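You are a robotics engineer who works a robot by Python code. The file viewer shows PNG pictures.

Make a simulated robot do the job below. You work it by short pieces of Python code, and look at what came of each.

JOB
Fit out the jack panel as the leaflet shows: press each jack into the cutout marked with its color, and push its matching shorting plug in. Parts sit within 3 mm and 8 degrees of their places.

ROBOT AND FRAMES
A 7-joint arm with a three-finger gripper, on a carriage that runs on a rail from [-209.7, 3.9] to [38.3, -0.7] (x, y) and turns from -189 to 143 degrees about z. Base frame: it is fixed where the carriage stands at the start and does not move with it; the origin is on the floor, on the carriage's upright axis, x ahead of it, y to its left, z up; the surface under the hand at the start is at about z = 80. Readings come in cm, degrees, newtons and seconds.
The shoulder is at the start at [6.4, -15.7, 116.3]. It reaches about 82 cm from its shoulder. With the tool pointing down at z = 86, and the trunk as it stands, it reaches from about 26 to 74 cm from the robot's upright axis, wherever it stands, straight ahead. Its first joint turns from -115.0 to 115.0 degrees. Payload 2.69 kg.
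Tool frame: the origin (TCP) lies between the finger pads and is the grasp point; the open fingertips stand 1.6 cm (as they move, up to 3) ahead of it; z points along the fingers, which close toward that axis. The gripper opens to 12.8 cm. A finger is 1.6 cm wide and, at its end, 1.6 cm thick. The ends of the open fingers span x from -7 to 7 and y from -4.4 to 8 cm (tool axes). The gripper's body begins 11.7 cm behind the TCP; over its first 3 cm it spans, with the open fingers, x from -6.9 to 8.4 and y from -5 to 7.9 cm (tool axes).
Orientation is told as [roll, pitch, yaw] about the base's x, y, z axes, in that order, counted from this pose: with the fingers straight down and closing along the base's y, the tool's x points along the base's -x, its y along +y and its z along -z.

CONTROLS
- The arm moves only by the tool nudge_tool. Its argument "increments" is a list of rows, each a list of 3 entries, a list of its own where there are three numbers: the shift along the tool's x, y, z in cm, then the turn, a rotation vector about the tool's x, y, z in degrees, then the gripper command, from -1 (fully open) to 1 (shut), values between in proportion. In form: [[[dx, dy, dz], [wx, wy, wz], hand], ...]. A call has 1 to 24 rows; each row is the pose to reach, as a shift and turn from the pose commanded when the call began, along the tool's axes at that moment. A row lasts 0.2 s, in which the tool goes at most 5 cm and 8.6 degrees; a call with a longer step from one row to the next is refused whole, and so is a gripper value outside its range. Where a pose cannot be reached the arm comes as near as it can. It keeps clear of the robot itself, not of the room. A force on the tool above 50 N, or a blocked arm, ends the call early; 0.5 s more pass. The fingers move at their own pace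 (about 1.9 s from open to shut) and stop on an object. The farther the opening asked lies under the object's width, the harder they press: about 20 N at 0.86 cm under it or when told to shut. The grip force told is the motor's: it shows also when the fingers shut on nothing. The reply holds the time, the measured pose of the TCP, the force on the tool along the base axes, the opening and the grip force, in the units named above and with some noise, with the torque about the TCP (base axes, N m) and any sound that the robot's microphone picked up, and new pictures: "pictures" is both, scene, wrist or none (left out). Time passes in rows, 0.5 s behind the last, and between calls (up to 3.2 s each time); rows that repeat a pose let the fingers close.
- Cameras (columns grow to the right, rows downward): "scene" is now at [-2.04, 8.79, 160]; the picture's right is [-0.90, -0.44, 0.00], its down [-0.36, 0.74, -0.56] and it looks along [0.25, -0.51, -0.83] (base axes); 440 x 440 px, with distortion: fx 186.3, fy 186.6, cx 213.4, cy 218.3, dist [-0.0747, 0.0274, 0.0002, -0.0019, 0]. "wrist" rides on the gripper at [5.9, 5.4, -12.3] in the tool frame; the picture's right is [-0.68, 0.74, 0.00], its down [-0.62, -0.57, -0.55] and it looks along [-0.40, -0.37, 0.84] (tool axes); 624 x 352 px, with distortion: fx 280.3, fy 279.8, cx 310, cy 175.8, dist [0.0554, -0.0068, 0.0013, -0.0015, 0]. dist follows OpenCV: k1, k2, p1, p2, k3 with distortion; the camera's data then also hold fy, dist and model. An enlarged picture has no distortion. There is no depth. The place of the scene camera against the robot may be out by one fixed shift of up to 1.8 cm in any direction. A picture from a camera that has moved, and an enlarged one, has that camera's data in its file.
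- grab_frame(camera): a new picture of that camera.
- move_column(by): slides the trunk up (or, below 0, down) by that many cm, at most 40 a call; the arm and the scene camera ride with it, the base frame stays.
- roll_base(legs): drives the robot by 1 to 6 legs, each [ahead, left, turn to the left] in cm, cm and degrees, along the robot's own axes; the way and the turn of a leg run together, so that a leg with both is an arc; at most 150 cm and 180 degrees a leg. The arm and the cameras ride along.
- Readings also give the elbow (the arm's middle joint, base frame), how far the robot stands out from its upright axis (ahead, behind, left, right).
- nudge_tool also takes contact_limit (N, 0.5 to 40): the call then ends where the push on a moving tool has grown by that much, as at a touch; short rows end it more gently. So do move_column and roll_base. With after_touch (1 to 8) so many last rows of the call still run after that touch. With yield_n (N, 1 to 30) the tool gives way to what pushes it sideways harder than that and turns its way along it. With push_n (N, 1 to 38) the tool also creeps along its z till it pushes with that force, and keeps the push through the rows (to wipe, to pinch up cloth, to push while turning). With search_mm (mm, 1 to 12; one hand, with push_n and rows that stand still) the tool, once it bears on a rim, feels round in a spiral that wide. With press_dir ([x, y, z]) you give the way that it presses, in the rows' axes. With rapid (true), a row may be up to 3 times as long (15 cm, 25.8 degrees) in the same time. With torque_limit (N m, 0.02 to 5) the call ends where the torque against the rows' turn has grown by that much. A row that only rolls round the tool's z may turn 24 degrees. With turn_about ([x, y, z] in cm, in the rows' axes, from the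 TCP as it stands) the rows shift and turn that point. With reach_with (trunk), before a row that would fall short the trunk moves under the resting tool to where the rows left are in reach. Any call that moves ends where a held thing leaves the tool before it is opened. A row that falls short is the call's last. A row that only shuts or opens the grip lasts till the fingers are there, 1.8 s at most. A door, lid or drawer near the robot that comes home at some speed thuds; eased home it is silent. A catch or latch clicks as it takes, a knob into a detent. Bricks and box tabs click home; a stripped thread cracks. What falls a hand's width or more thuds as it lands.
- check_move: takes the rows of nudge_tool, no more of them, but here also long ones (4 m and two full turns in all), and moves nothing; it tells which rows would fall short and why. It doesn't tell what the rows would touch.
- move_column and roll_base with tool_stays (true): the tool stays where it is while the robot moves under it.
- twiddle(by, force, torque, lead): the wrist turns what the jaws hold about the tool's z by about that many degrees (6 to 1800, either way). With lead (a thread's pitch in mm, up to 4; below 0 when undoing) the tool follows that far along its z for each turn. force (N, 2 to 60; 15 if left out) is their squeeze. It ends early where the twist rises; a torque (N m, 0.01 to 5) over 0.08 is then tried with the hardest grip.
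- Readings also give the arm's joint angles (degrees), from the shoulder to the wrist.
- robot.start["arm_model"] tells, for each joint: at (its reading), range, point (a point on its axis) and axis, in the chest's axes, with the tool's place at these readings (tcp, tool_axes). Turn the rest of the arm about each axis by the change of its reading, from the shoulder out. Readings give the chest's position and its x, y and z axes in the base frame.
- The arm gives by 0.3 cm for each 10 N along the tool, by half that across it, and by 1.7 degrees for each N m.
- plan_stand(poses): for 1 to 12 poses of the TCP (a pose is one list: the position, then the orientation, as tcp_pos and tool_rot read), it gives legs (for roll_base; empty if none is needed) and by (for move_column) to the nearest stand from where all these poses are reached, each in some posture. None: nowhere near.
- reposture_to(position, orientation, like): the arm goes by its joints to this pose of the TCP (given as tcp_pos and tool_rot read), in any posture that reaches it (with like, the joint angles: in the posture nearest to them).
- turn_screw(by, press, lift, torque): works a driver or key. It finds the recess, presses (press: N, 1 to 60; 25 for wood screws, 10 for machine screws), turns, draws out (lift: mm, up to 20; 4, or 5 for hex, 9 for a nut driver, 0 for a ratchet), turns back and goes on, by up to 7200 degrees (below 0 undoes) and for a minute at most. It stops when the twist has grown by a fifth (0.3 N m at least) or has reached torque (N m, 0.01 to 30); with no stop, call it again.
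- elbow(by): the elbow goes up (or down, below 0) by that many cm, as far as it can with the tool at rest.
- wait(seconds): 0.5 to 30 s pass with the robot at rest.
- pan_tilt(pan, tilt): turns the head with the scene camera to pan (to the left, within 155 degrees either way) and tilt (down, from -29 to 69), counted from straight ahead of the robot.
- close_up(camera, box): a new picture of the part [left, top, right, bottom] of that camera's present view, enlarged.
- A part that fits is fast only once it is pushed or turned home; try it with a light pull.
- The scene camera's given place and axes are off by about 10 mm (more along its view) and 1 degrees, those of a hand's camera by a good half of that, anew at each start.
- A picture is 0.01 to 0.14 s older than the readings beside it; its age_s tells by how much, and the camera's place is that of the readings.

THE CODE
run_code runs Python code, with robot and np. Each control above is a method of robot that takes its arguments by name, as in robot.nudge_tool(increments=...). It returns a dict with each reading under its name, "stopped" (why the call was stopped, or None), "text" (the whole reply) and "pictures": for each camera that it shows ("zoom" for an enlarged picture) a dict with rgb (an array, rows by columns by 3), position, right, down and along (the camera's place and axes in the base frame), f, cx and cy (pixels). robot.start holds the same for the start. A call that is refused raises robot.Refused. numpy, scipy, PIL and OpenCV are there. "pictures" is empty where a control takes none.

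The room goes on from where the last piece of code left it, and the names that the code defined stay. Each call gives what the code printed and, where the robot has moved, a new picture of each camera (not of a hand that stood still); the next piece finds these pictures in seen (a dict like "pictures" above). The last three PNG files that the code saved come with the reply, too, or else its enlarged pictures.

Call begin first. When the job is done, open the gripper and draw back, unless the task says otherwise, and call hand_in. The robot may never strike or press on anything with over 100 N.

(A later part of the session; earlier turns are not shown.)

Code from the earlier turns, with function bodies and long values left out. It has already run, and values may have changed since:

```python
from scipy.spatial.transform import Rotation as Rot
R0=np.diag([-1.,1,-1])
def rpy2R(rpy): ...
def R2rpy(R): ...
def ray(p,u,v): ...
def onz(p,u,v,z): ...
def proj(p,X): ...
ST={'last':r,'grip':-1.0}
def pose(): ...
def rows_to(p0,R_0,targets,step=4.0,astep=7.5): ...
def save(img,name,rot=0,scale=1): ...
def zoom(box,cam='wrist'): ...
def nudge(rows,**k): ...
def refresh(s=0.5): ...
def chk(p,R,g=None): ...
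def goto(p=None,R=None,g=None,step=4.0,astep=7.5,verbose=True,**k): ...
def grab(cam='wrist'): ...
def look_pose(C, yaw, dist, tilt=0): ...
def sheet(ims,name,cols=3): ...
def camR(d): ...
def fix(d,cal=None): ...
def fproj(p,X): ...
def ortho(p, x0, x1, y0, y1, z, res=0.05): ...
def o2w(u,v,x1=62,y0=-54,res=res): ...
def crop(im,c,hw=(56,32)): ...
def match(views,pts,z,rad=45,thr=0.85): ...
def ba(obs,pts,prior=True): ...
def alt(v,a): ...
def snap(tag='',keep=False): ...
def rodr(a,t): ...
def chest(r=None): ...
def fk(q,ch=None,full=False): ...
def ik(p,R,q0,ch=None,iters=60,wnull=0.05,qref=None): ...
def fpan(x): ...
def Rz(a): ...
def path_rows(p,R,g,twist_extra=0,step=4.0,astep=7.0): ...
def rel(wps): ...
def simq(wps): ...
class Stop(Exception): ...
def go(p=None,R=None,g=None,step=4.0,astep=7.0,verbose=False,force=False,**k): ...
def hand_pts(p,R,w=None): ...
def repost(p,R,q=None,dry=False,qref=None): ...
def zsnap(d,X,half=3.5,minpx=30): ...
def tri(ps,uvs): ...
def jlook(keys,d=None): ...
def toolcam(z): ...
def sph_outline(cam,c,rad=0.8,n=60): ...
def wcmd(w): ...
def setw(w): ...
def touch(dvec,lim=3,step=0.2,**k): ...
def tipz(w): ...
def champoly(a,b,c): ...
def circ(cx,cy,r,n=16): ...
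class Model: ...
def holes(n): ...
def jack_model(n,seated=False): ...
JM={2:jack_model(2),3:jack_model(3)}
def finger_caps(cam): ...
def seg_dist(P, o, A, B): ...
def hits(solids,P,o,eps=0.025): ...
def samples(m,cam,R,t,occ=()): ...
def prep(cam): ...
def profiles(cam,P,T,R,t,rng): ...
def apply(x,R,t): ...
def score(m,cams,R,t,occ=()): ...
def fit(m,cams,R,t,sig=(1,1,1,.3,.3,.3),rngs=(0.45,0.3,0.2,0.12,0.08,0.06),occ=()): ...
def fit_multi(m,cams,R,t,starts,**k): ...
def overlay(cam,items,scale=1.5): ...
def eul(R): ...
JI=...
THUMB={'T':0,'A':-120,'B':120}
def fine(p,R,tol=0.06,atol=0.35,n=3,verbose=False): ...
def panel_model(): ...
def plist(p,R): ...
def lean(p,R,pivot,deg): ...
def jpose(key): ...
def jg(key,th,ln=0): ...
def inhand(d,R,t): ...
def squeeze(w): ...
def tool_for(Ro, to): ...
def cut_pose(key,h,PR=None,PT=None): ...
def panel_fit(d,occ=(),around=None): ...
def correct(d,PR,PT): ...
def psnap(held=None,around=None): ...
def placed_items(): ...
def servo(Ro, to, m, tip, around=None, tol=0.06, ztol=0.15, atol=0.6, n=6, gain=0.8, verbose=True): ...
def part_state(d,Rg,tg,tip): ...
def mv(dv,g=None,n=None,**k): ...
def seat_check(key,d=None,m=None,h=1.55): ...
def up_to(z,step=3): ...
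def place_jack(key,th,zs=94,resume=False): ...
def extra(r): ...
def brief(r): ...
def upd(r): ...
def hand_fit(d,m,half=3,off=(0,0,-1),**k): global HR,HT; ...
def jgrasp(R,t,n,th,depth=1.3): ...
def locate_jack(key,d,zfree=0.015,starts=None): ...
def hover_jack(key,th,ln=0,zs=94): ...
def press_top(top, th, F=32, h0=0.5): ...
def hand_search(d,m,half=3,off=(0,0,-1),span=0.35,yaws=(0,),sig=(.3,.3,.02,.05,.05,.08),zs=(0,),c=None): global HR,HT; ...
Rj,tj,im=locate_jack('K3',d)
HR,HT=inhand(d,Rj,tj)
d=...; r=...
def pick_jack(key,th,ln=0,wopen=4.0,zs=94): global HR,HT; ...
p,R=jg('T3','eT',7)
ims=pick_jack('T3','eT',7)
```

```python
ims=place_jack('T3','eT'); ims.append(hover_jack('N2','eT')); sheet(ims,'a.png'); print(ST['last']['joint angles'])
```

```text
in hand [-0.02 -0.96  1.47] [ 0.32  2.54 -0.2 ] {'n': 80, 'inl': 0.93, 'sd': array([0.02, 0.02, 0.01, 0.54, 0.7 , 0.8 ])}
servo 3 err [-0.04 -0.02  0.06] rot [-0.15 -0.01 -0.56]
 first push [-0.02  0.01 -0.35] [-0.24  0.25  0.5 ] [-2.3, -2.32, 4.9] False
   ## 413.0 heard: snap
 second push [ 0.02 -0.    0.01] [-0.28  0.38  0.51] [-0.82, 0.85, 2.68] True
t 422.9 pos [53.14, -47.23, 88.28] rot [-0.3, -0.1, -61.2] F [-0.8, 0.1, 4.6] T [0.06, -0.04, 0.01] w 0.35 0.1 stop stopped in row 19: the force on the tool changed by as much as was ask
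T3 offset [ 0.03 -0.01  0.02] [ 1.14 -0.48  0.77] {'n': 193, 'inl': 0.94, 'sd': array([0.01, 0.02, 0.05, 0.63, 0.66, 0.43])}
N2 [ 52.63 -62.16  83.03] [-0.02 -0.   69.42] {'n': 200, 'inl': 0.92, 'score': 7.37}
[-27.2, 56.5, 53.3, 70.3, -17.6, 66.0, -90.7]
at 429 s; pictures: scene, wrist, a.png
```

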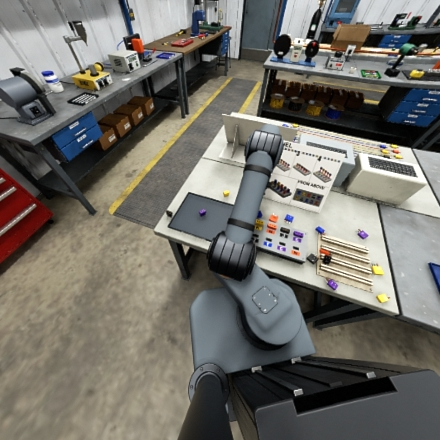

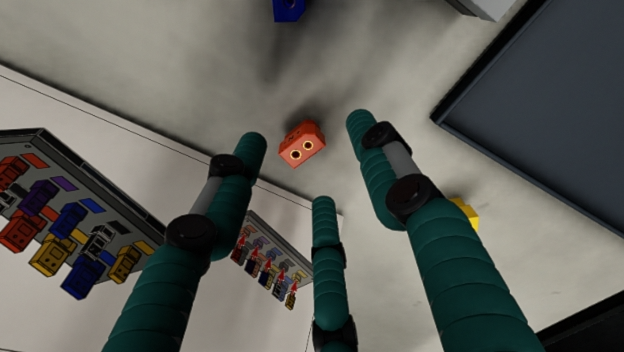

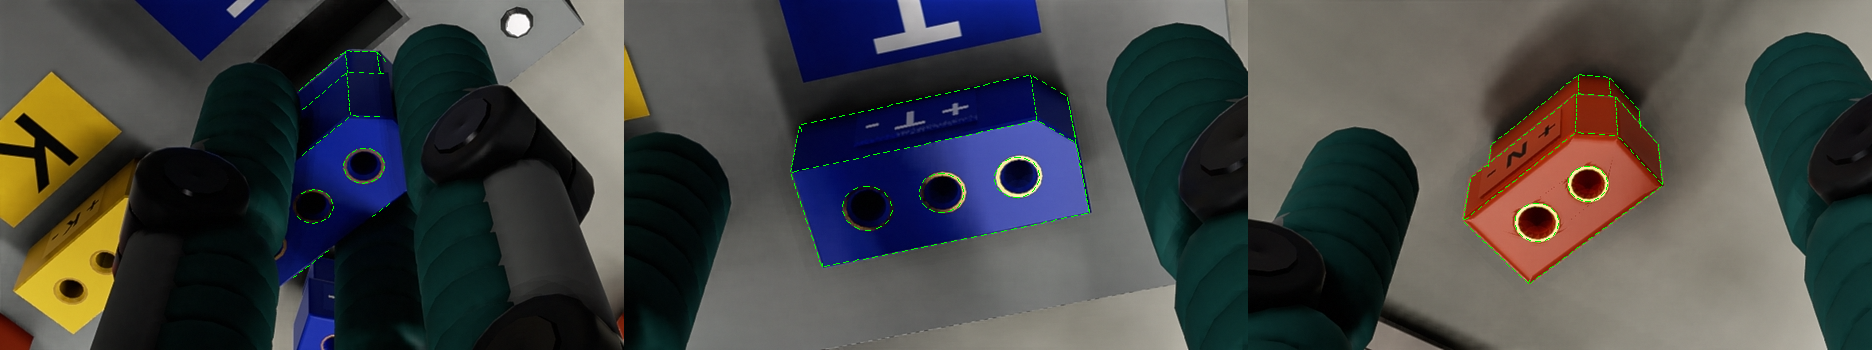

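```python
ims=pick_jack('N2','eT'); sheet(ims,'a.png',2); ims+=place_jack('N2','eT'); ims.append(hover_jack('E2','eT')); sheet(ims,'a.png'); print(ST['last']['joint angles'])
```

```text
N2 [ 52.69 -62.19  83.03] [-0.03  0.02 69.52] {'n': 182, 'inl': 0.93, 'score': 7.17}
N2 [ 52.67 -62.17  83.03] [-0.03  0.02 69.51] {'n': 186, 'inl': 0.95, 'score': 7.37}
before [-0.07 -0.96  1.54] [-0.04 -0.21 -0.13]
  2.12 6.1 [-0.06 -0.99  1.54] [ 0.5  -0.77 -0.75] 97 0.74
  2.04 18.6 [-0.06 -0.98  1.54] [ 0.41 -0.77 -0.67] 87 0.75
  2.04 18.3 [-0.06 -0.99  1.54] [ 0.08 -0.82 -0.72] 90 0.79
in hand [-0.05 -0.98  1.54] [ 0.11 -0.52  0.13] {'n': 95, 'inl': 0.93, 'sd': array([0.02, 0.02, 0.01, 0.62, 0.61, 0.76])}
servo 4 err [ 0.02 -0.01 -0.01] rot [ 0.11 -0.04 -0.06]
 first push [-0.09 -0.   -0.51] [-0.19  0.12  0.04] [-0.04, 0.2, 6.03] False
   ## 468.6 heard: snap
 second push [-0.09  0.   -0.05] [-0.42  0.59  0.13] [0.72, 0.63, 19.75] False
t 480.2 pos [29.05, -40.76, 88.33] rot [0.2, -0.3, -121.1] F [0.1, 0.4, 5.7] T [0.07, 0.02, 0.02] w 0.4 0.5 stop stopped in row 18: the force on the tool changed by as much as was ask
N2 offset [-0.03  0.03  0.13] [-0.93 -0.38  0.6 ] {'n': 154, 'inl': 0.92, 'sd': array([0.02, 0.01, 0.06, 0.67, 0.86, 0.46])}
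E2 [ 74.49 -45.82  83.47] [  -0.03    0.02 -128.3 ] {'n': 174, 'inl': 0.88, 'score': 6.54}
[-60.2, 64.6, 47.5, 82.2, -15.4, 58.7, 133.7]
at 488 s; pictures: scene, wrist, a.png
```

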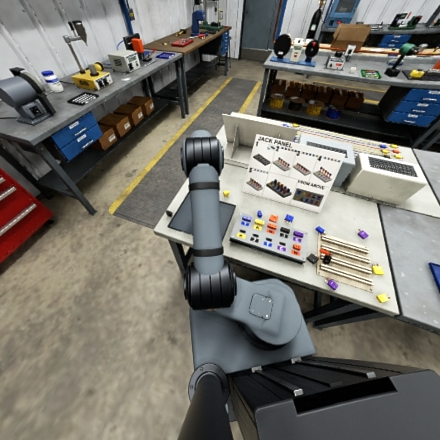

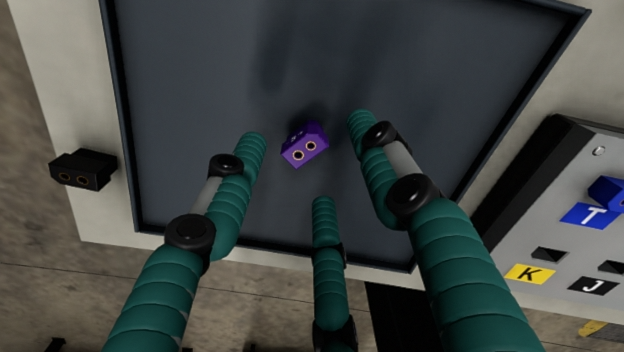

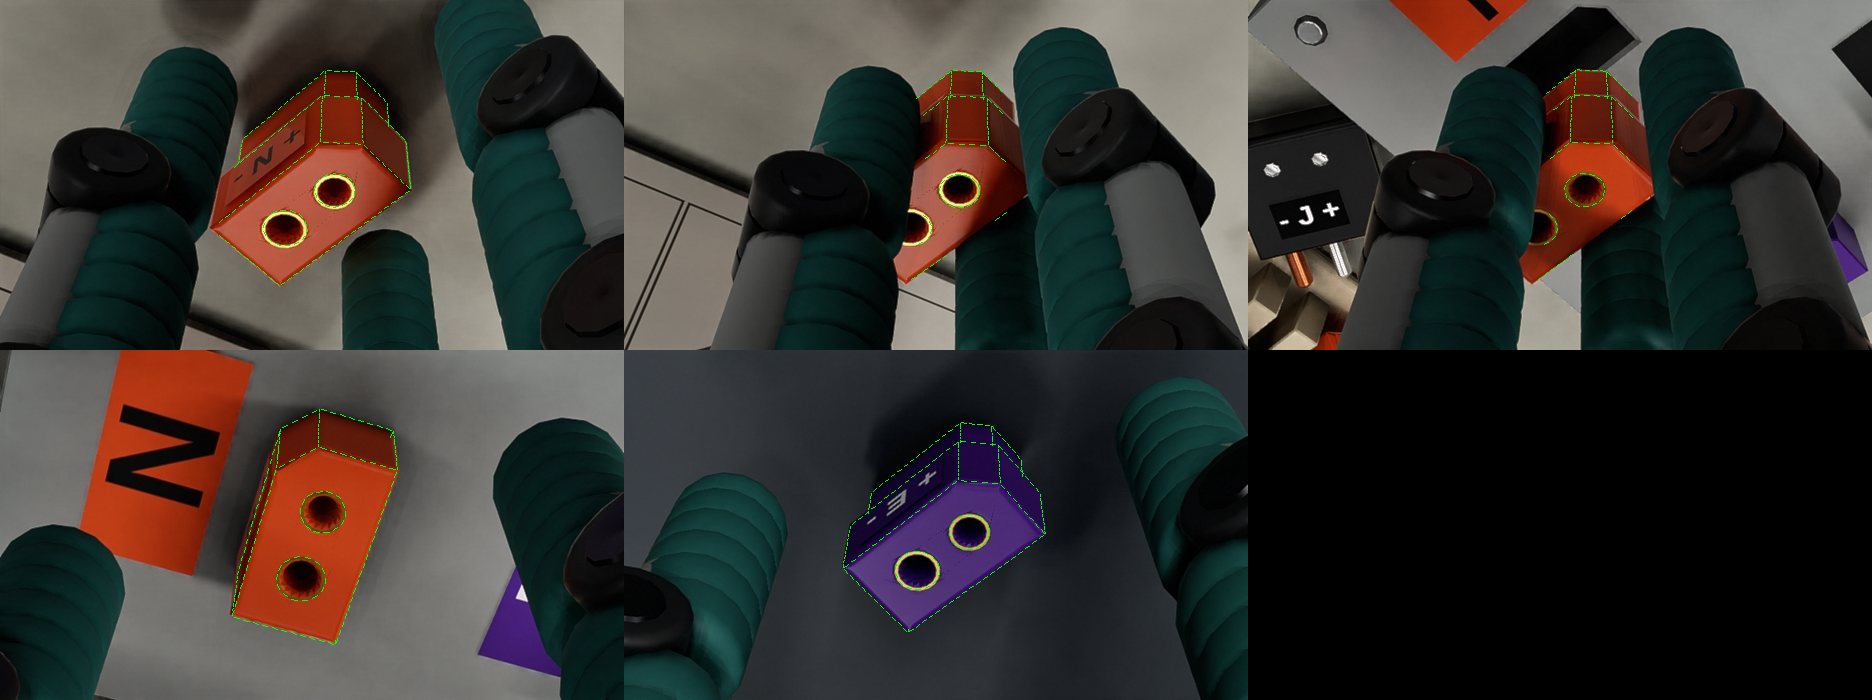

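```python
ims=pick_jack('E2','eT'); sheet(ims,'a.png',2); ims+=place_jack('E2','eT'); ims.append(hover_jack('T2','eT')); sheet(ims,'a.png'); print(ST['last']['joint angles'])
```

```text
E2 [ 74.49 -45.63  83.47] [  -0.01    0.01 -128.56] {'n': 176, 'inl': 0.95, 'score': 6.43}
E2 [ 74.53 -45.73  83.47] [  -0.03    0.   -128.5 ] {'n': 161, 'inl': 0.96, 'score': 6.34}
before [-0.08 -0.83  1.43] [ 0.04  0.21 -0.33]
  2.11 5.5 [-0.   -0.86  1.45] [-0.78 -0.55 -2.25] 79 0.85
  2.03 18.3 [ 0.01 -0.84  1.45] [-1.4  -0.31 -1.74] 78 0.85
  2.03 18.7 [ 0.02 -0.84  1.45] [-1.25 -0.25 -1.86] 86 0.81
in hand [-0.   -0.84  1.45] [-0.79 -0.5  -1.65] {'n': 91, 'inl': 0.87, 'sd': array([0.02, 0.02, 0.01, 0.64, 0.67, 0.88])}
servo 3 err [-0.02  0.03  0.07] rot [-0.56  0.43 -0.34]
 first push [-0.05  0.01 -0.45] [ 0.49 -0.31  0.28] [0.22, 0.37, 6.71] False
   ## 526.3 heard: snap
 second push [-0.08 -0.02 -0.05] [ 0.38 -0.03  0.24] [0.46, 3.0, 21.38] False
t 537.9 pos [35.27, -40.13, 88.25] rot [0.0, 0.1, -61.2] F [-1.0, 0.3, 4.3] T [0.05, 0.08, -0.04] w 0.37 0.6 stop stopped in row 19: the force on the tool changed by as much as was ask
E2 offset [-0.02  0.01  0.01] [0.73 0.69 1.02] {'n': 156, 'inl': 0.96, 'sd': array([0.01, 0.02, 0.05, 0.76, 0.67, 0.56])}
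T2 [ 47.71 -54.57  83.03] [  0.03   0.03 -58.31] {'n': 194, 'inl': 0.91, 'score': 7.42}
[-34.9, 73.2, 46.1, 85.8, -15.2, 56.0, 41.4]
at 546 s; pictures: scene, wrist, a.png
```

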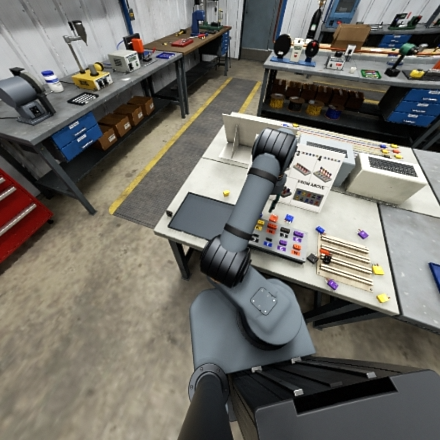

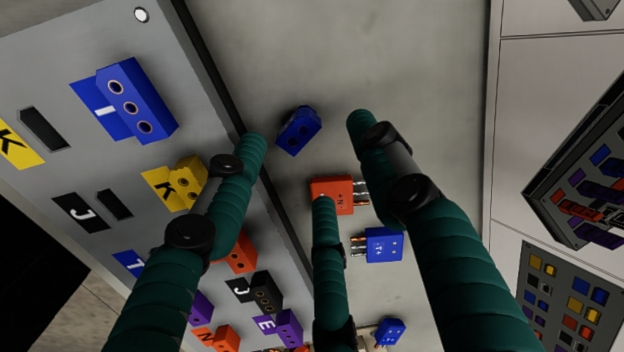

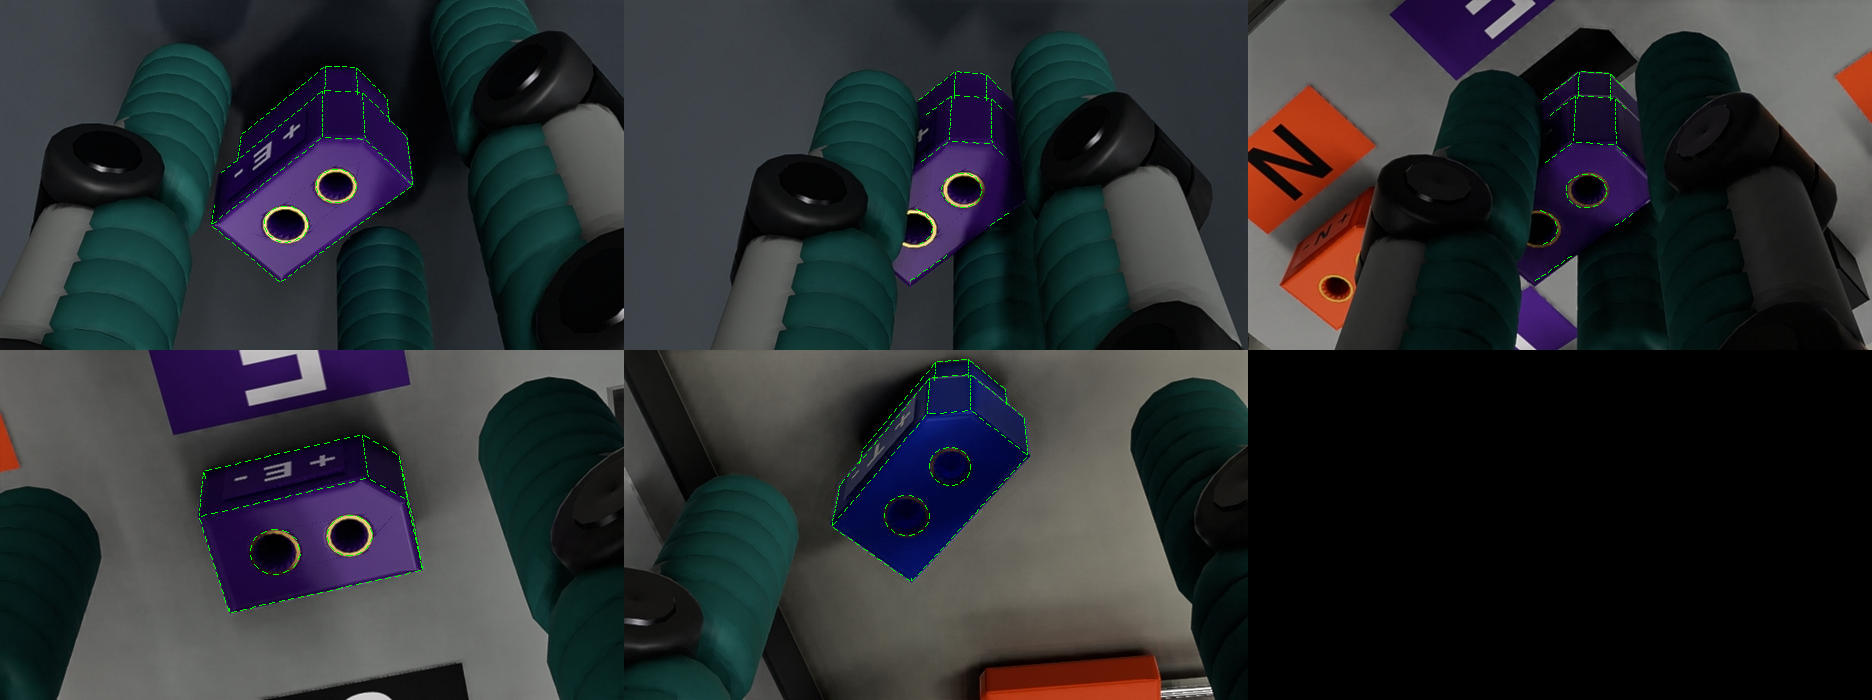

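```python
p,R=jg('T2','eT'); go(p+[0,0,3.5],R,g=wcmd(4.0)); ims=pick_jack('T2','eT'); sheet(ims,'a.png',2); ims+=place_jack('T2','eT')
JI['J2']=(89.6,-39.9,83.03,-5)
ims.append(hover_jack('J2','eT')); sheet(ims,'a.png'); print(ST['last']['joint angles'])
```

```text
T2 [ 47.7  -54.54  83.03] [  0.03   0.04 -59.23] {'n': 183, 'inl': 0.87, 'score': 7.01}
before [-0.04 -0.86  1.54] [-0.2   0.09 -1.1 ]
  2.11 5.8 [-0.05 -0.81  1.53] [-0.19  0.33 -1.31] 97 0.77
  2.02 18.3 [-0.05 -0.8   1.52] [-0.09  0.45 -1.37] 89 0.84
  2.02 17.8 [-0.05 -0.79  1.51] [-0.21  1.09 -1.84] 92 0.85
in hand [-0.06 -0.8   1.51] [ 0.14  1.19 -2.01] {'n': 89, 'inl': 0.83, 'sd': array([0.02, 0.02, 0.01, 0.67, 0.66, 0.81])}
servo 4 err [0.02 0.06 0.  ] rot [-0.52  0.07  0.53]
 first push [ 0.04  0.01 -0.18] [ 0.49 -0.06 -0.14] [-1.8, -0.44, 0.6] True
servo 0 err [-0.06 -0.01  0.13] rot [-0.53  0.22  0.14]
 first push [-0.02 -0.04 -0.23] [ 0.74 -0.22 -0.22] [0.27, 1.83, -0.23] True
 second push [-0.05 -0.06  0.21] [ 0.65  0.1  -0.32] [-0.52, 1.38, -3.75] True
   ## 601.1 heard: snap
t 601.1 pos [41.05, -40.27, 88.3] rot [-0.2, -0.4, -61.0] F [-0.1, 0.4, 4.5] T [0.0, 0.05, 0.0] w 0.34 0.4 stop stopped in row 18: the force on the tool changed by as much as was ask
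T2 offset [-0.01  0.01  0.02] [0.35 0.19 0.83] {'n': 157, 'inl': 0.97, 'sd': array([0.01, 0.02, 0.05, 0.73, 0.62, 0.54])}
J2 [ 90.12 -39.84  83.03] [-0.06  0.05 -6.01] {'n': 193, 'inl': 0.91, 'score': 7.27}
[-55.3, 36.8, 54.9, 67.4, -18.8, 67.9, 33.2]
at 609 s; pictures: scene, wrist, a.png
```

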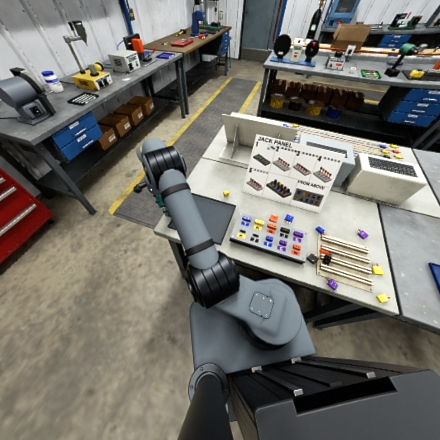

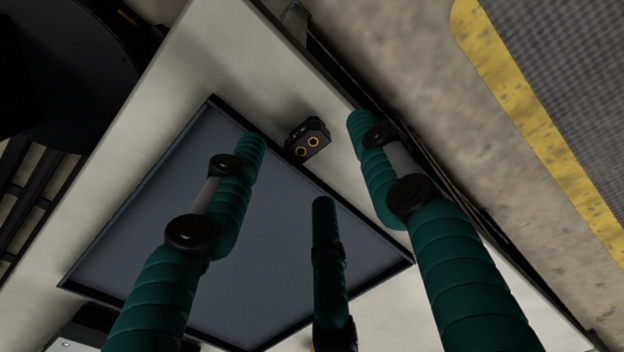

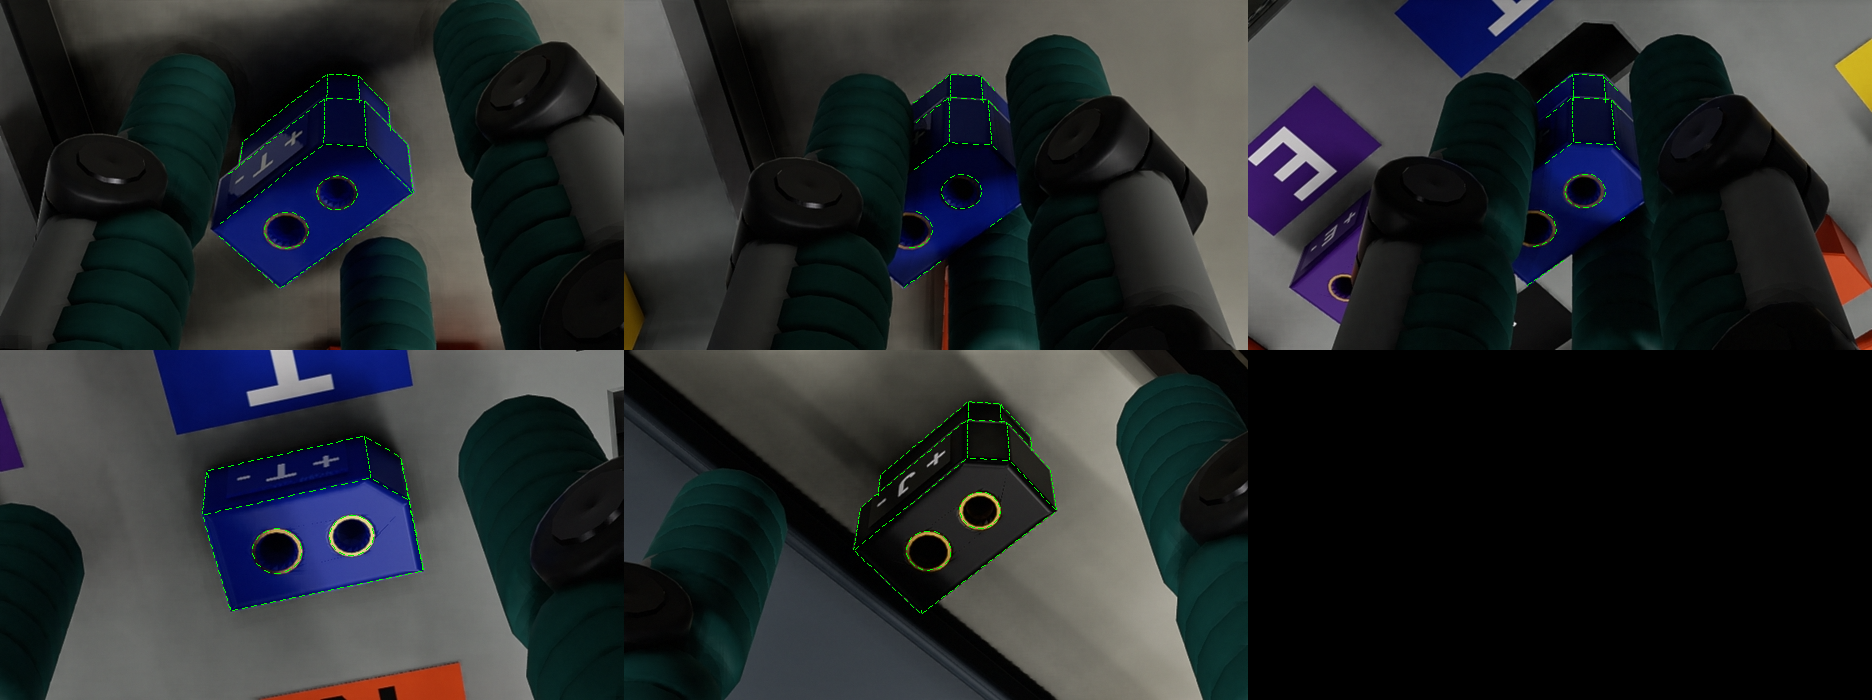

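```python
ims=pick_jack('J2','eT'); sheet(ims,'a.png',2); ims+=place_jack('J2','eT')
ims.append(hover_jack('K2','eT')); sheet(ims,'a.png'); print(ST['last']['joint angles'])
```

```text
J2 [ 90.02 -39.86  83.03] [-0.03 -0.   -6.13] {'n': 159, 'inl': 0.87, 'score': 6.4}
J2 [ 90.11 -39.89  83.03] [-0.   -0.01 -7.62] {'n': 151, 'inl': 0.88, 'score': 6.45}
before [ 0.05 -0.9   1.44] [-0.07  0.25 -1.8 ]
  2.11 5.6 [-0.02 -0.88  1.42] [ 0.28 -0.63 -1.98] 91 0.84
  2.05 19.1 [-0.02 -0.87  1.42] [ 0.41 -0.69 -2.44] 86 0.85
  2.05 19.1 [-0.01 -0.87  1.41] [ 0.17 -0.74 -1.63] 92 0.8
in hand [-0.03 -0.85  1.41] [ 0.58 -0.75 -1.62] {'n': 89, 'inl': 0.91, 'sd': array([0.02, 0.02, 0.01, 0.66, 0.64, 0.83])}
servo 5 err [0.03 0.05 0.01] rot [0.32 0.36 0.08]
 first push [ 0.01  0.02 -0.21] [-0.04 -0.51 -0.15] [1.19, 2.17, -0.96] True
 second push [-0.02  0.03  0.45] [-0.13 -0.52 -0.15] [1.09, 2.03, 1.26] True
   ## 661.9 heard: snap
t 661.9 pos [47.25, -40.45, 88.23] rot [0.1, 0.1, -61.4] F [0.0, -0.5, 3.0] T [-0.02, 0.0, 0.02] w 0.42 0.0 stop stopped in row 21: the force on the tool changed by as much as was ask
J2 offset [0.01 0.   0.  ] [0.74 0.73 0.55] {'n': 140, 'inl': 0.98, 'sd': array([0.01, 0.02, 0.05, 0.89, 0.7 , 0.59])}
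K2 [ 67.39 -62.29  83.03] [   0.      0.03 -136.98] {'n': 182, 'inl': 0.89, 'score': 6.67}
[-28.6, 41.9, 62.8, 47.2, -23.8, 82.8, 127.8]
at 672 s; pictures: scene, wrist, a.png
```

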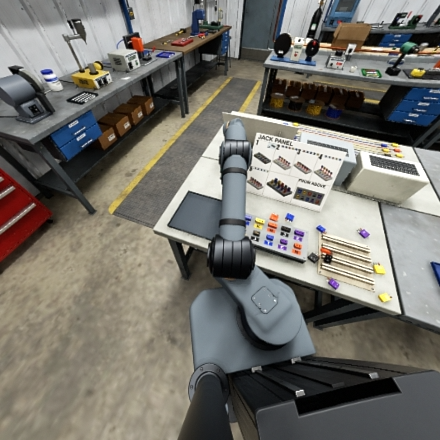

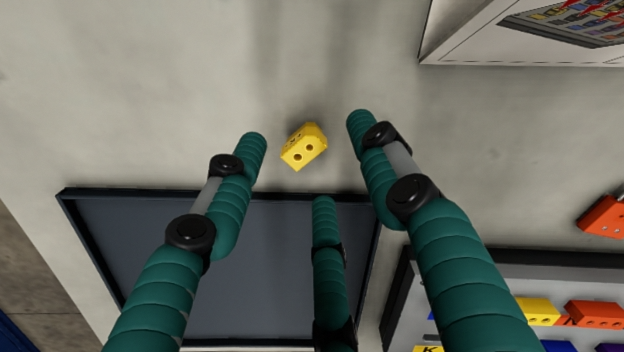

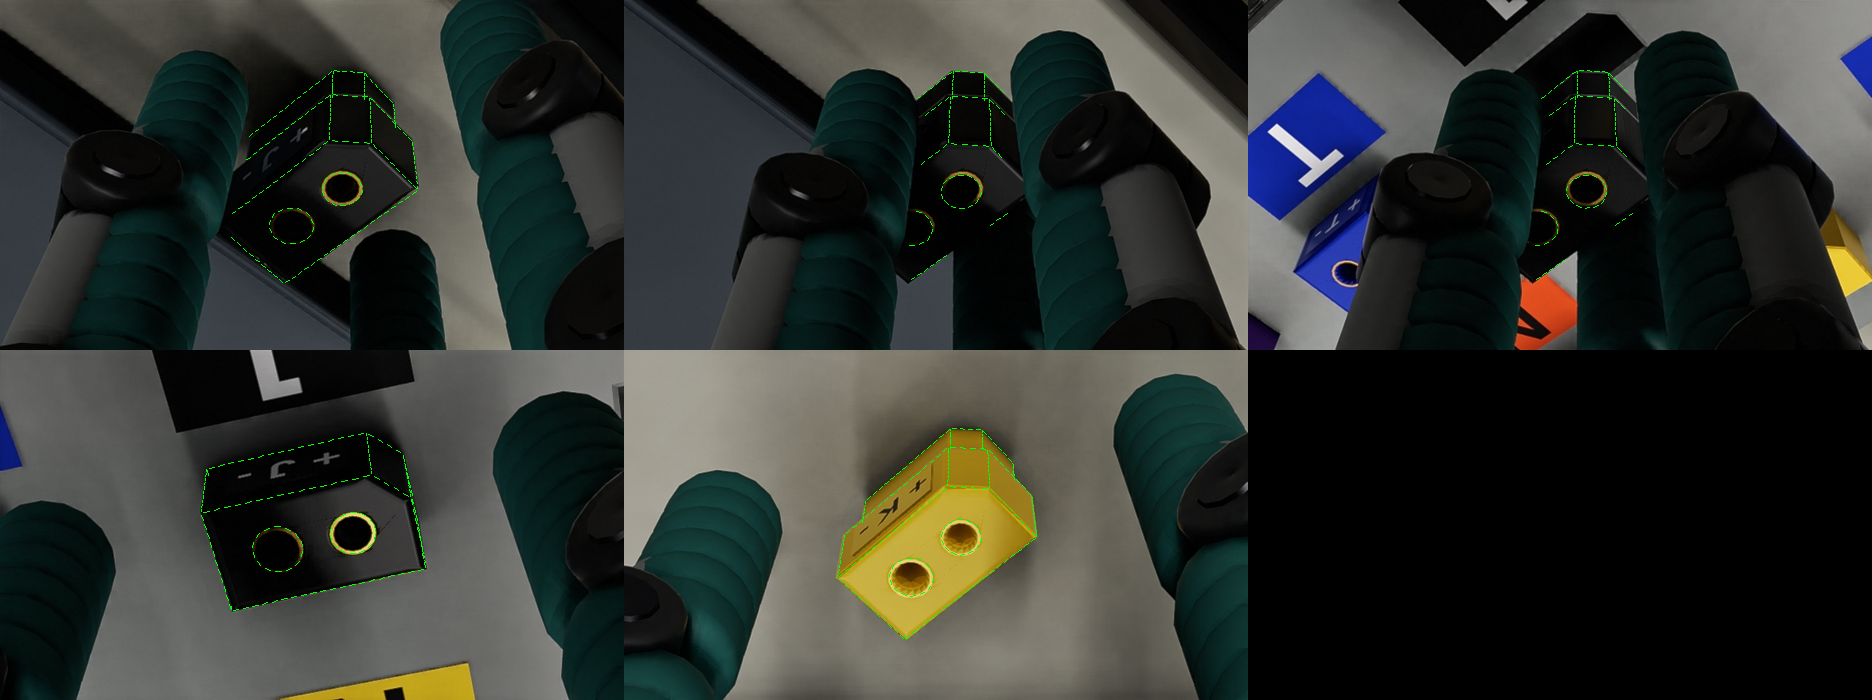

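```python
ims=pick_jack('K2','eT'); sheet(ims,'a.png',2); ims+=place_jack('K2','eT'); sheet(ims,'a.png'); print(ST['last']['joint angles'])
up_to(97); p,R=look_pose([39,-55,81],-47.5,16,20); go(p,R,g=-1,verbose=True)
PV=[snap()]
z=zsnap(PV[-1],[38.5,-56,81],4.5); save(z['rgb'],'b.png',rot=180,scale=2)
```

```text
K2 [ 67.31 -62.3   83.03] [   0.      0.03 -137.15] {'n': 162, 'inl': 0.91, 'score': 6.54}
K2 [ 67.32 -62.32  83.03] [  -0.01    0.02 -137.08] {'n': 178, 'inl': 0.92, 'score': 6.62}
K2 [ 67.38 -62.23  83.03] [  -0.02    0.02 -137.03] {'n': 178, 'inl': 0.92, 'score': 6.61}
before [-0.01 -0.79  1.43] [-0.06 -0.05 -0.2 ]
  2.13 5.5 [-0.02 -0.79  1.42] [-0.38  0.05 -0.24] 97 0.78
  2.08 18.7 [-0.03 -0.78  1.42] [-0.14  0.07 -0.45] 90 0.84
  2.08 18.4 [-0.03 -0.78  1.42] [-0.42  0.05 -0.  ] 94 0.78
in hand [-0.02 -0.78  1.42] [-0.09 -0.17 -0.12] {'n': 88, 'inl': 0.89, 'sd': array([0.02, 0.02, 0.01, 0.6 , 0.68, 0.83])}
servo 1 err [ 0.03 -0.04  0.03] rot [-0.22  0.07  0.08]
 first push [-0.1  -0.03 -0.18] [ 0.18 -0.19 -0.08] [2.46, -0.53, 1.86] True
servo 2 err [-0.03 -0.   -0.04] rot [-0.21  0.07  0.08]
 first push [-0.04 -0.02 -0.44] [ 0.38 -0.12 -0.15] [1.35, 2.26, 5.34] False
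   ## 718.0 heard: snap
 second push [-0.04 -0.03 -0.06] [ 0.08  0.16 -0.27] [1.32, 1.65, 22.14] False
t 729.4 pos [53.17, -41.07, 88.39] rot [0.0, -0.1, -121.0] F [-0.3, -1.0, 1.8] T [-0.06, 0.03, -0.02] w 0.44 0.1 stop stopped in row 18: the force on the tool changed by as much as was ask
K2 offset [-0.01  0.01  0.05] [ 1.2  -0.31  0.35] {'n': 156, 'inl': 0.94, 'sd': array([0.02, 0.01, 0.06, 0.65, 0.82, 0.45])}
[-48.3, 81.4, 24.6, 120.2, -10.5, 40.9, 15.8]
t 735.8 pos [38.66, -51.58, 96.36] rot [13.7, 14.6, -45.7] F [-0.4, 0.7, -0.9] T [-0.01, -0.03, -0.01] w 12.8 0.2 stop 
[-0.8, 42.0, 38.9, 82.2, -32.7, 93.8, -81.7]
at 736 s; pictures: scene, wrist, a.png, b.png
```

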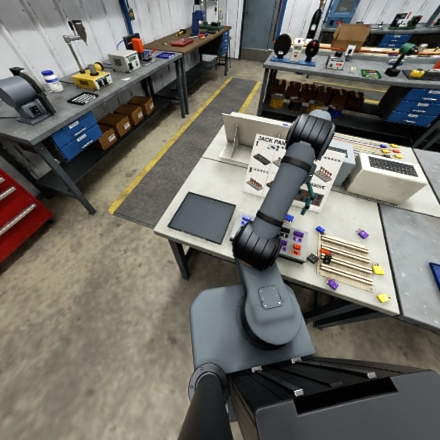

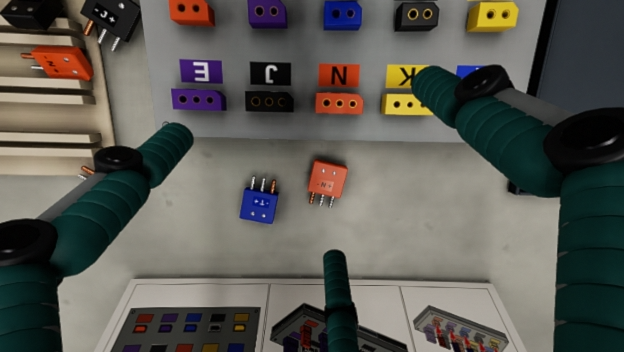

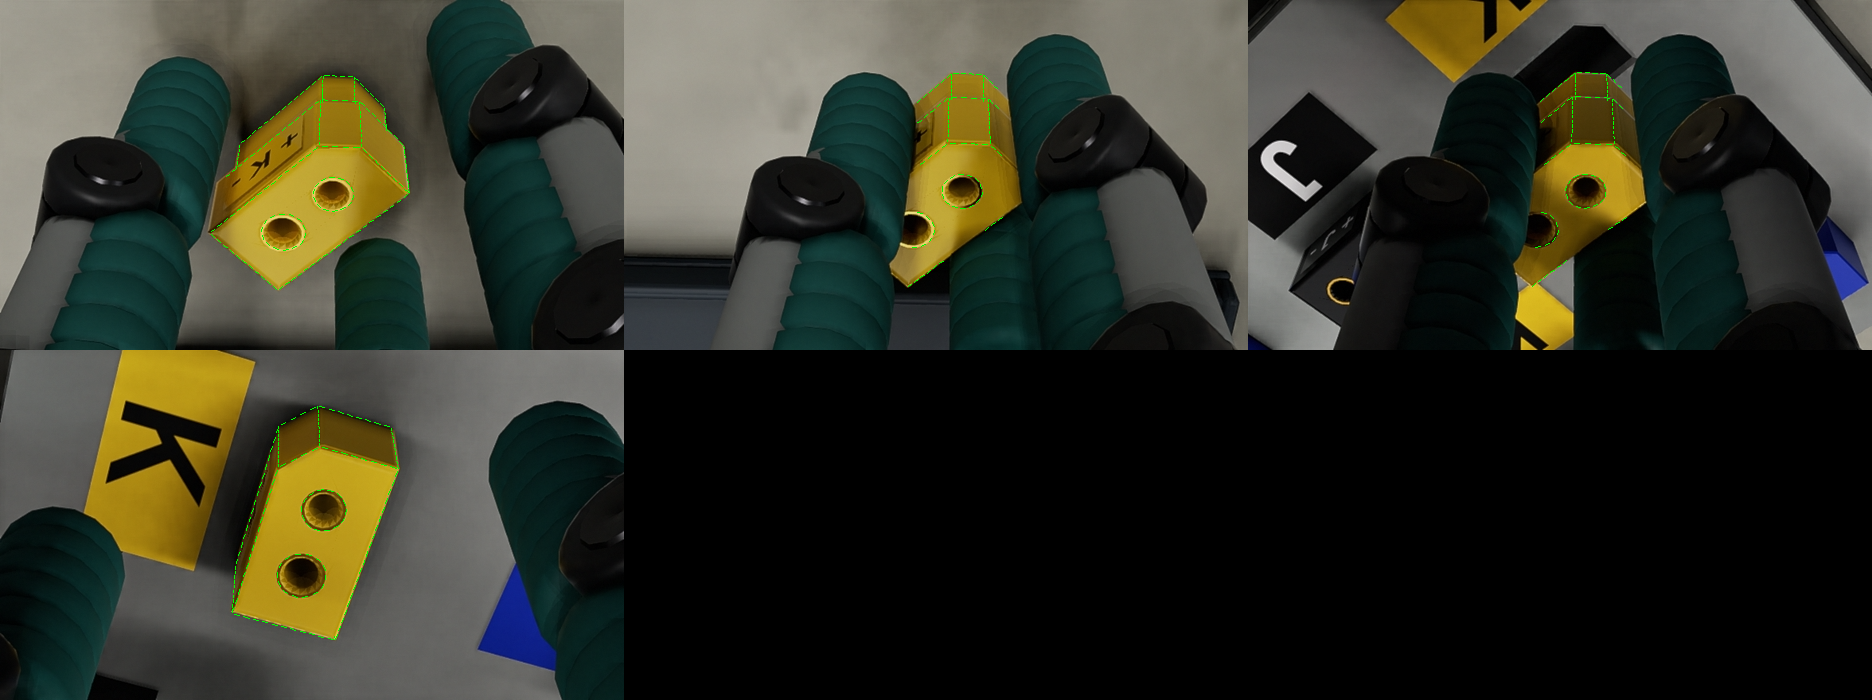

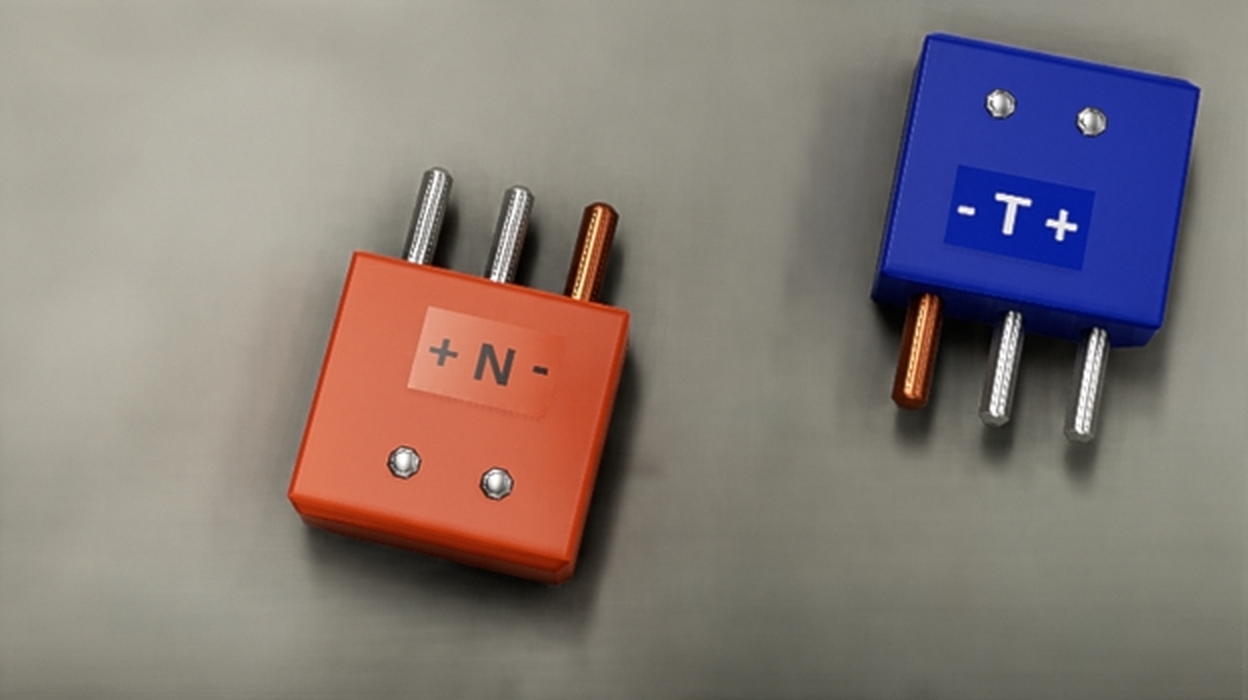

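```python
ZA=[zsnap(PV[-1],[41.5,-55,81],3.2)]; ZB=[zsnap(PV[-1],[35.5,-57,81],3.2)]
for yaw in (42.5,-137.5):
    p,R=look_pose([38.5,-56,81],yaw,13,0); go(p,R,g=wcmd(9)); d=snap(); PV.append(d); print(d['pt'],d['joints'])
    ZA.append(zsnap(d,[41.5,-55,81],3.2)); ZB.append(zsnap(d,[35.5,-57,81],3.2))
sheet([z['rgb'] for z in ZA+ZB],'a.png')
```

```text
[ 31.51 -55.88  91.74] [5.3, 46.2, 34.8, 98.6, -14.4, 54.5, -170.3]
[ 45.69 -55.87  91.85] [-27.6, 66.7, 40.8, 86.7, -16.6, 61.8, 19.8]
at 747 s; pictures: scene, wrist, a.png
```

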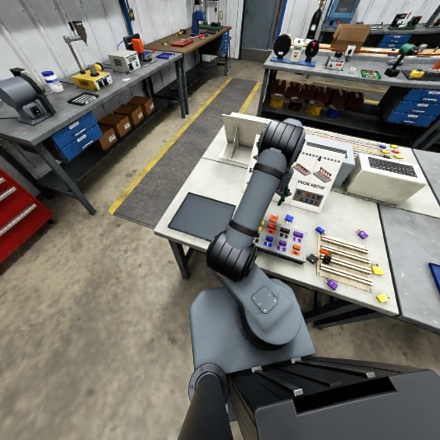

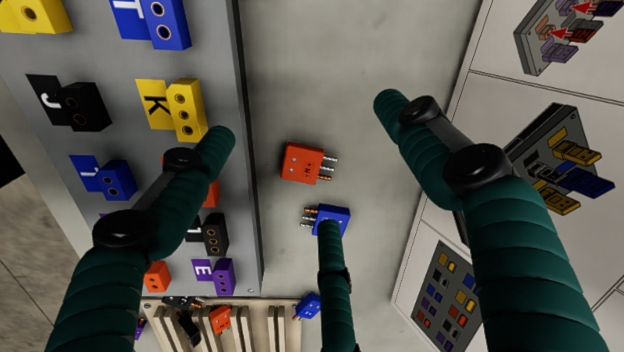

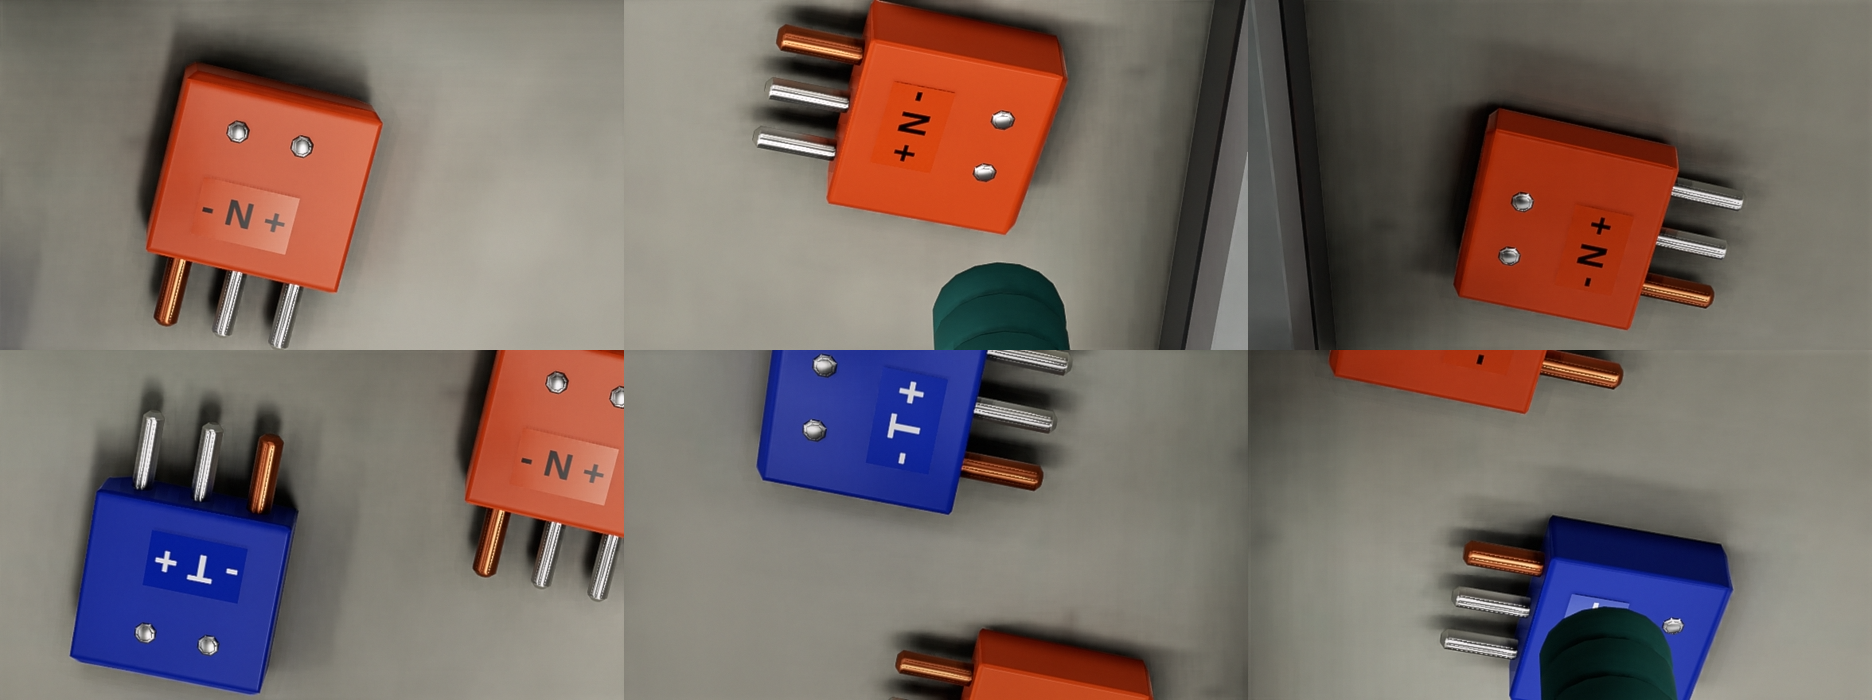

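```python
T_={}
for n,us in [('s-',[(238,131),(378,120),(261,256.5)]),('s+',[(302,146),(361,172.5),(274,201.5)]),('bot-',[(146,249),(238,57),(383,329)]),('bot+',[(337,292),(203,202),(430,168)]),('top+',[(382,124),(383,234),(248,130)]),('top-',[(185,77),(441,76),(208,296)]),
             ('pin-',[(164,326),(152,38),(467,297)]),('pin0',[(222,337),(140,87),(480,250)]),('pin+',[(279,349),(128,135),(497,200)])]:
    T_[n]=tri(ZA,us)[0]; print(n,*tri(ZA,us))
ex=T_['bot+']-T_['bot-']; print('width',np.linalg.norm(ex)); ex/=np.linalg.norm(ex); ez=np.array([-ex[1],ex[0],0]); o=(T_['bot+']+T_['bot-'])/2
for n in T_: print(n,np.array([(T_[n]-o)@ex,(T_[n]-o)@ez,T_[n][2]]))
up_to(100); go([36,-48,102],rpy2R([0,0,-47.5]),g=-1)
r=upd(robot.roll_base(legs=[[0,0,62]],tool_stays=True)); brief(r); print(r['robot x, y, heading'],r['joint angles'])
```

```text
s- [ 40.   -54.01  81.33] 0.06840382902422604
s+ [ 41.18 -54.28  81.33] 0.08194856985191938
bot- [ 38.42 -56.33  81.49] 0.09707739057555292
bot+ [ 41.89 -57.1   81.3 ] 0.07269078310274633
top+ [ 42.63 -53.85  81.33] 0.10662559100930877
top- [ 39.05 -52.99  81.31] 0.07874770490585792
pin- [ 38.68 -57.96  80.71] 0.08582307033795664
pin0 [ 39.77 -58.19  80.68] 0.0822013813868175
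pin+ [ 40.86 -58.45  80.66] 0.08204819007374453
width 3.5525702118603304
s- [-0.74  2.6  81.33]
s+ [ 0.47  2.59 81.33]
bot- [-1.78  0.   81.49]
bot+ [ 1.78  0.   81.3 ]
top+ [ 1.78  3.33 81.33]
top- [-1.88  3.39 81.31]
pin- [-1.13 -1.54 80.71]
pin0 [-0.02 -1.52 80.68]
pin+ [ 1.11 -1.53 80.66]
t 760.5 pos [37.51, -47.91, 102.1] rot [0.1, 0.2, -45.6] F [-0.4, 0.7, -0.2] T [-0.04, -0.04, -0.01] w 12.8 0.0 stop 
[37.79, -0.85, 2.4] [44.3, 73.4, 31.2, 77.0, -25.0, 85.4, -94.5]
at 761 s; pictures: scene, wrist
```

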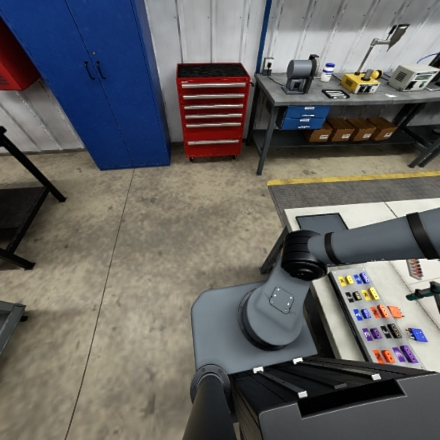

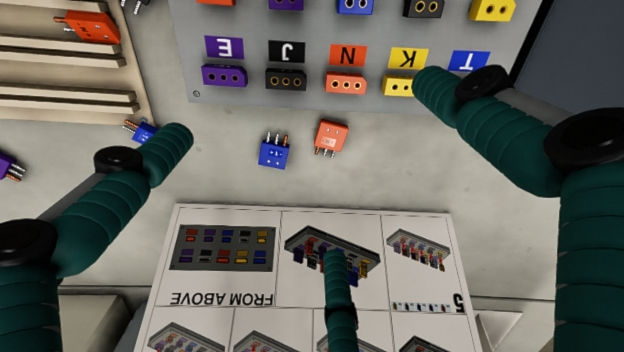

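```python
def base_to(x,hd=None,stay=True):
    r=ST['last']; c,A=chest(); h=np.degrees(np.arctan2(A[1,0],A[0,0]))
    dvec=np.array([1,-4.6/248,0])*(x-c[0]); l=Rz(-h)@dvec
    legs=[]
    if abs(x-c[0])>0.5: legs.append([float(l[0]),float(l[1]),0.])
    if hd is not None and abs(hd-h)>2: legs.append([0.,0.,float(hd-h)])
    if legs: r=upd(robot.roll_base(legs=legs,tool_stays=stay)); print('base',r['robot x, y, heading'],r['joint angles'],r['tcp_pos'],r['stopped'])
base_to(14,None,stay=False)
base_to(14,-70)
robot.pan_tilt(pan=-15,tilt=58)
p,R=look_pose([8,-45,81],-47.5,24,25); go(p,R,verbose=True); d=snap(); RV=[d]
save(ortho(fix(d),-18,32,-68,-27,81.3,0.04),'a.png')
```

```text
base [13.61, -0.23, 2.0] [44.3, 73.5, 31.2, 77.0, -25.0, 85.4, -94.5] [13.42, -47.54, 102.1] None
base [13.89, -0.16, -67.6] [-16.8, 58.6, 12.0, 107.8, -19.8, 70.9, -85.1] [15.14, -47.42, 102.11] None
t 775.4 pos [7.92, -41.8, 104.93] rot [17.5, 18.1, -44.8] F [-0.4, -0.3, -0.1] T [0.02, 0.0, 0.03] w 12.8 0.1 stop 
[-0.9, 46.3, 20.9, 93.9, -43.6, 107.3, -97.7]
at 776 s; pictures: scene, wrist, a.png
```

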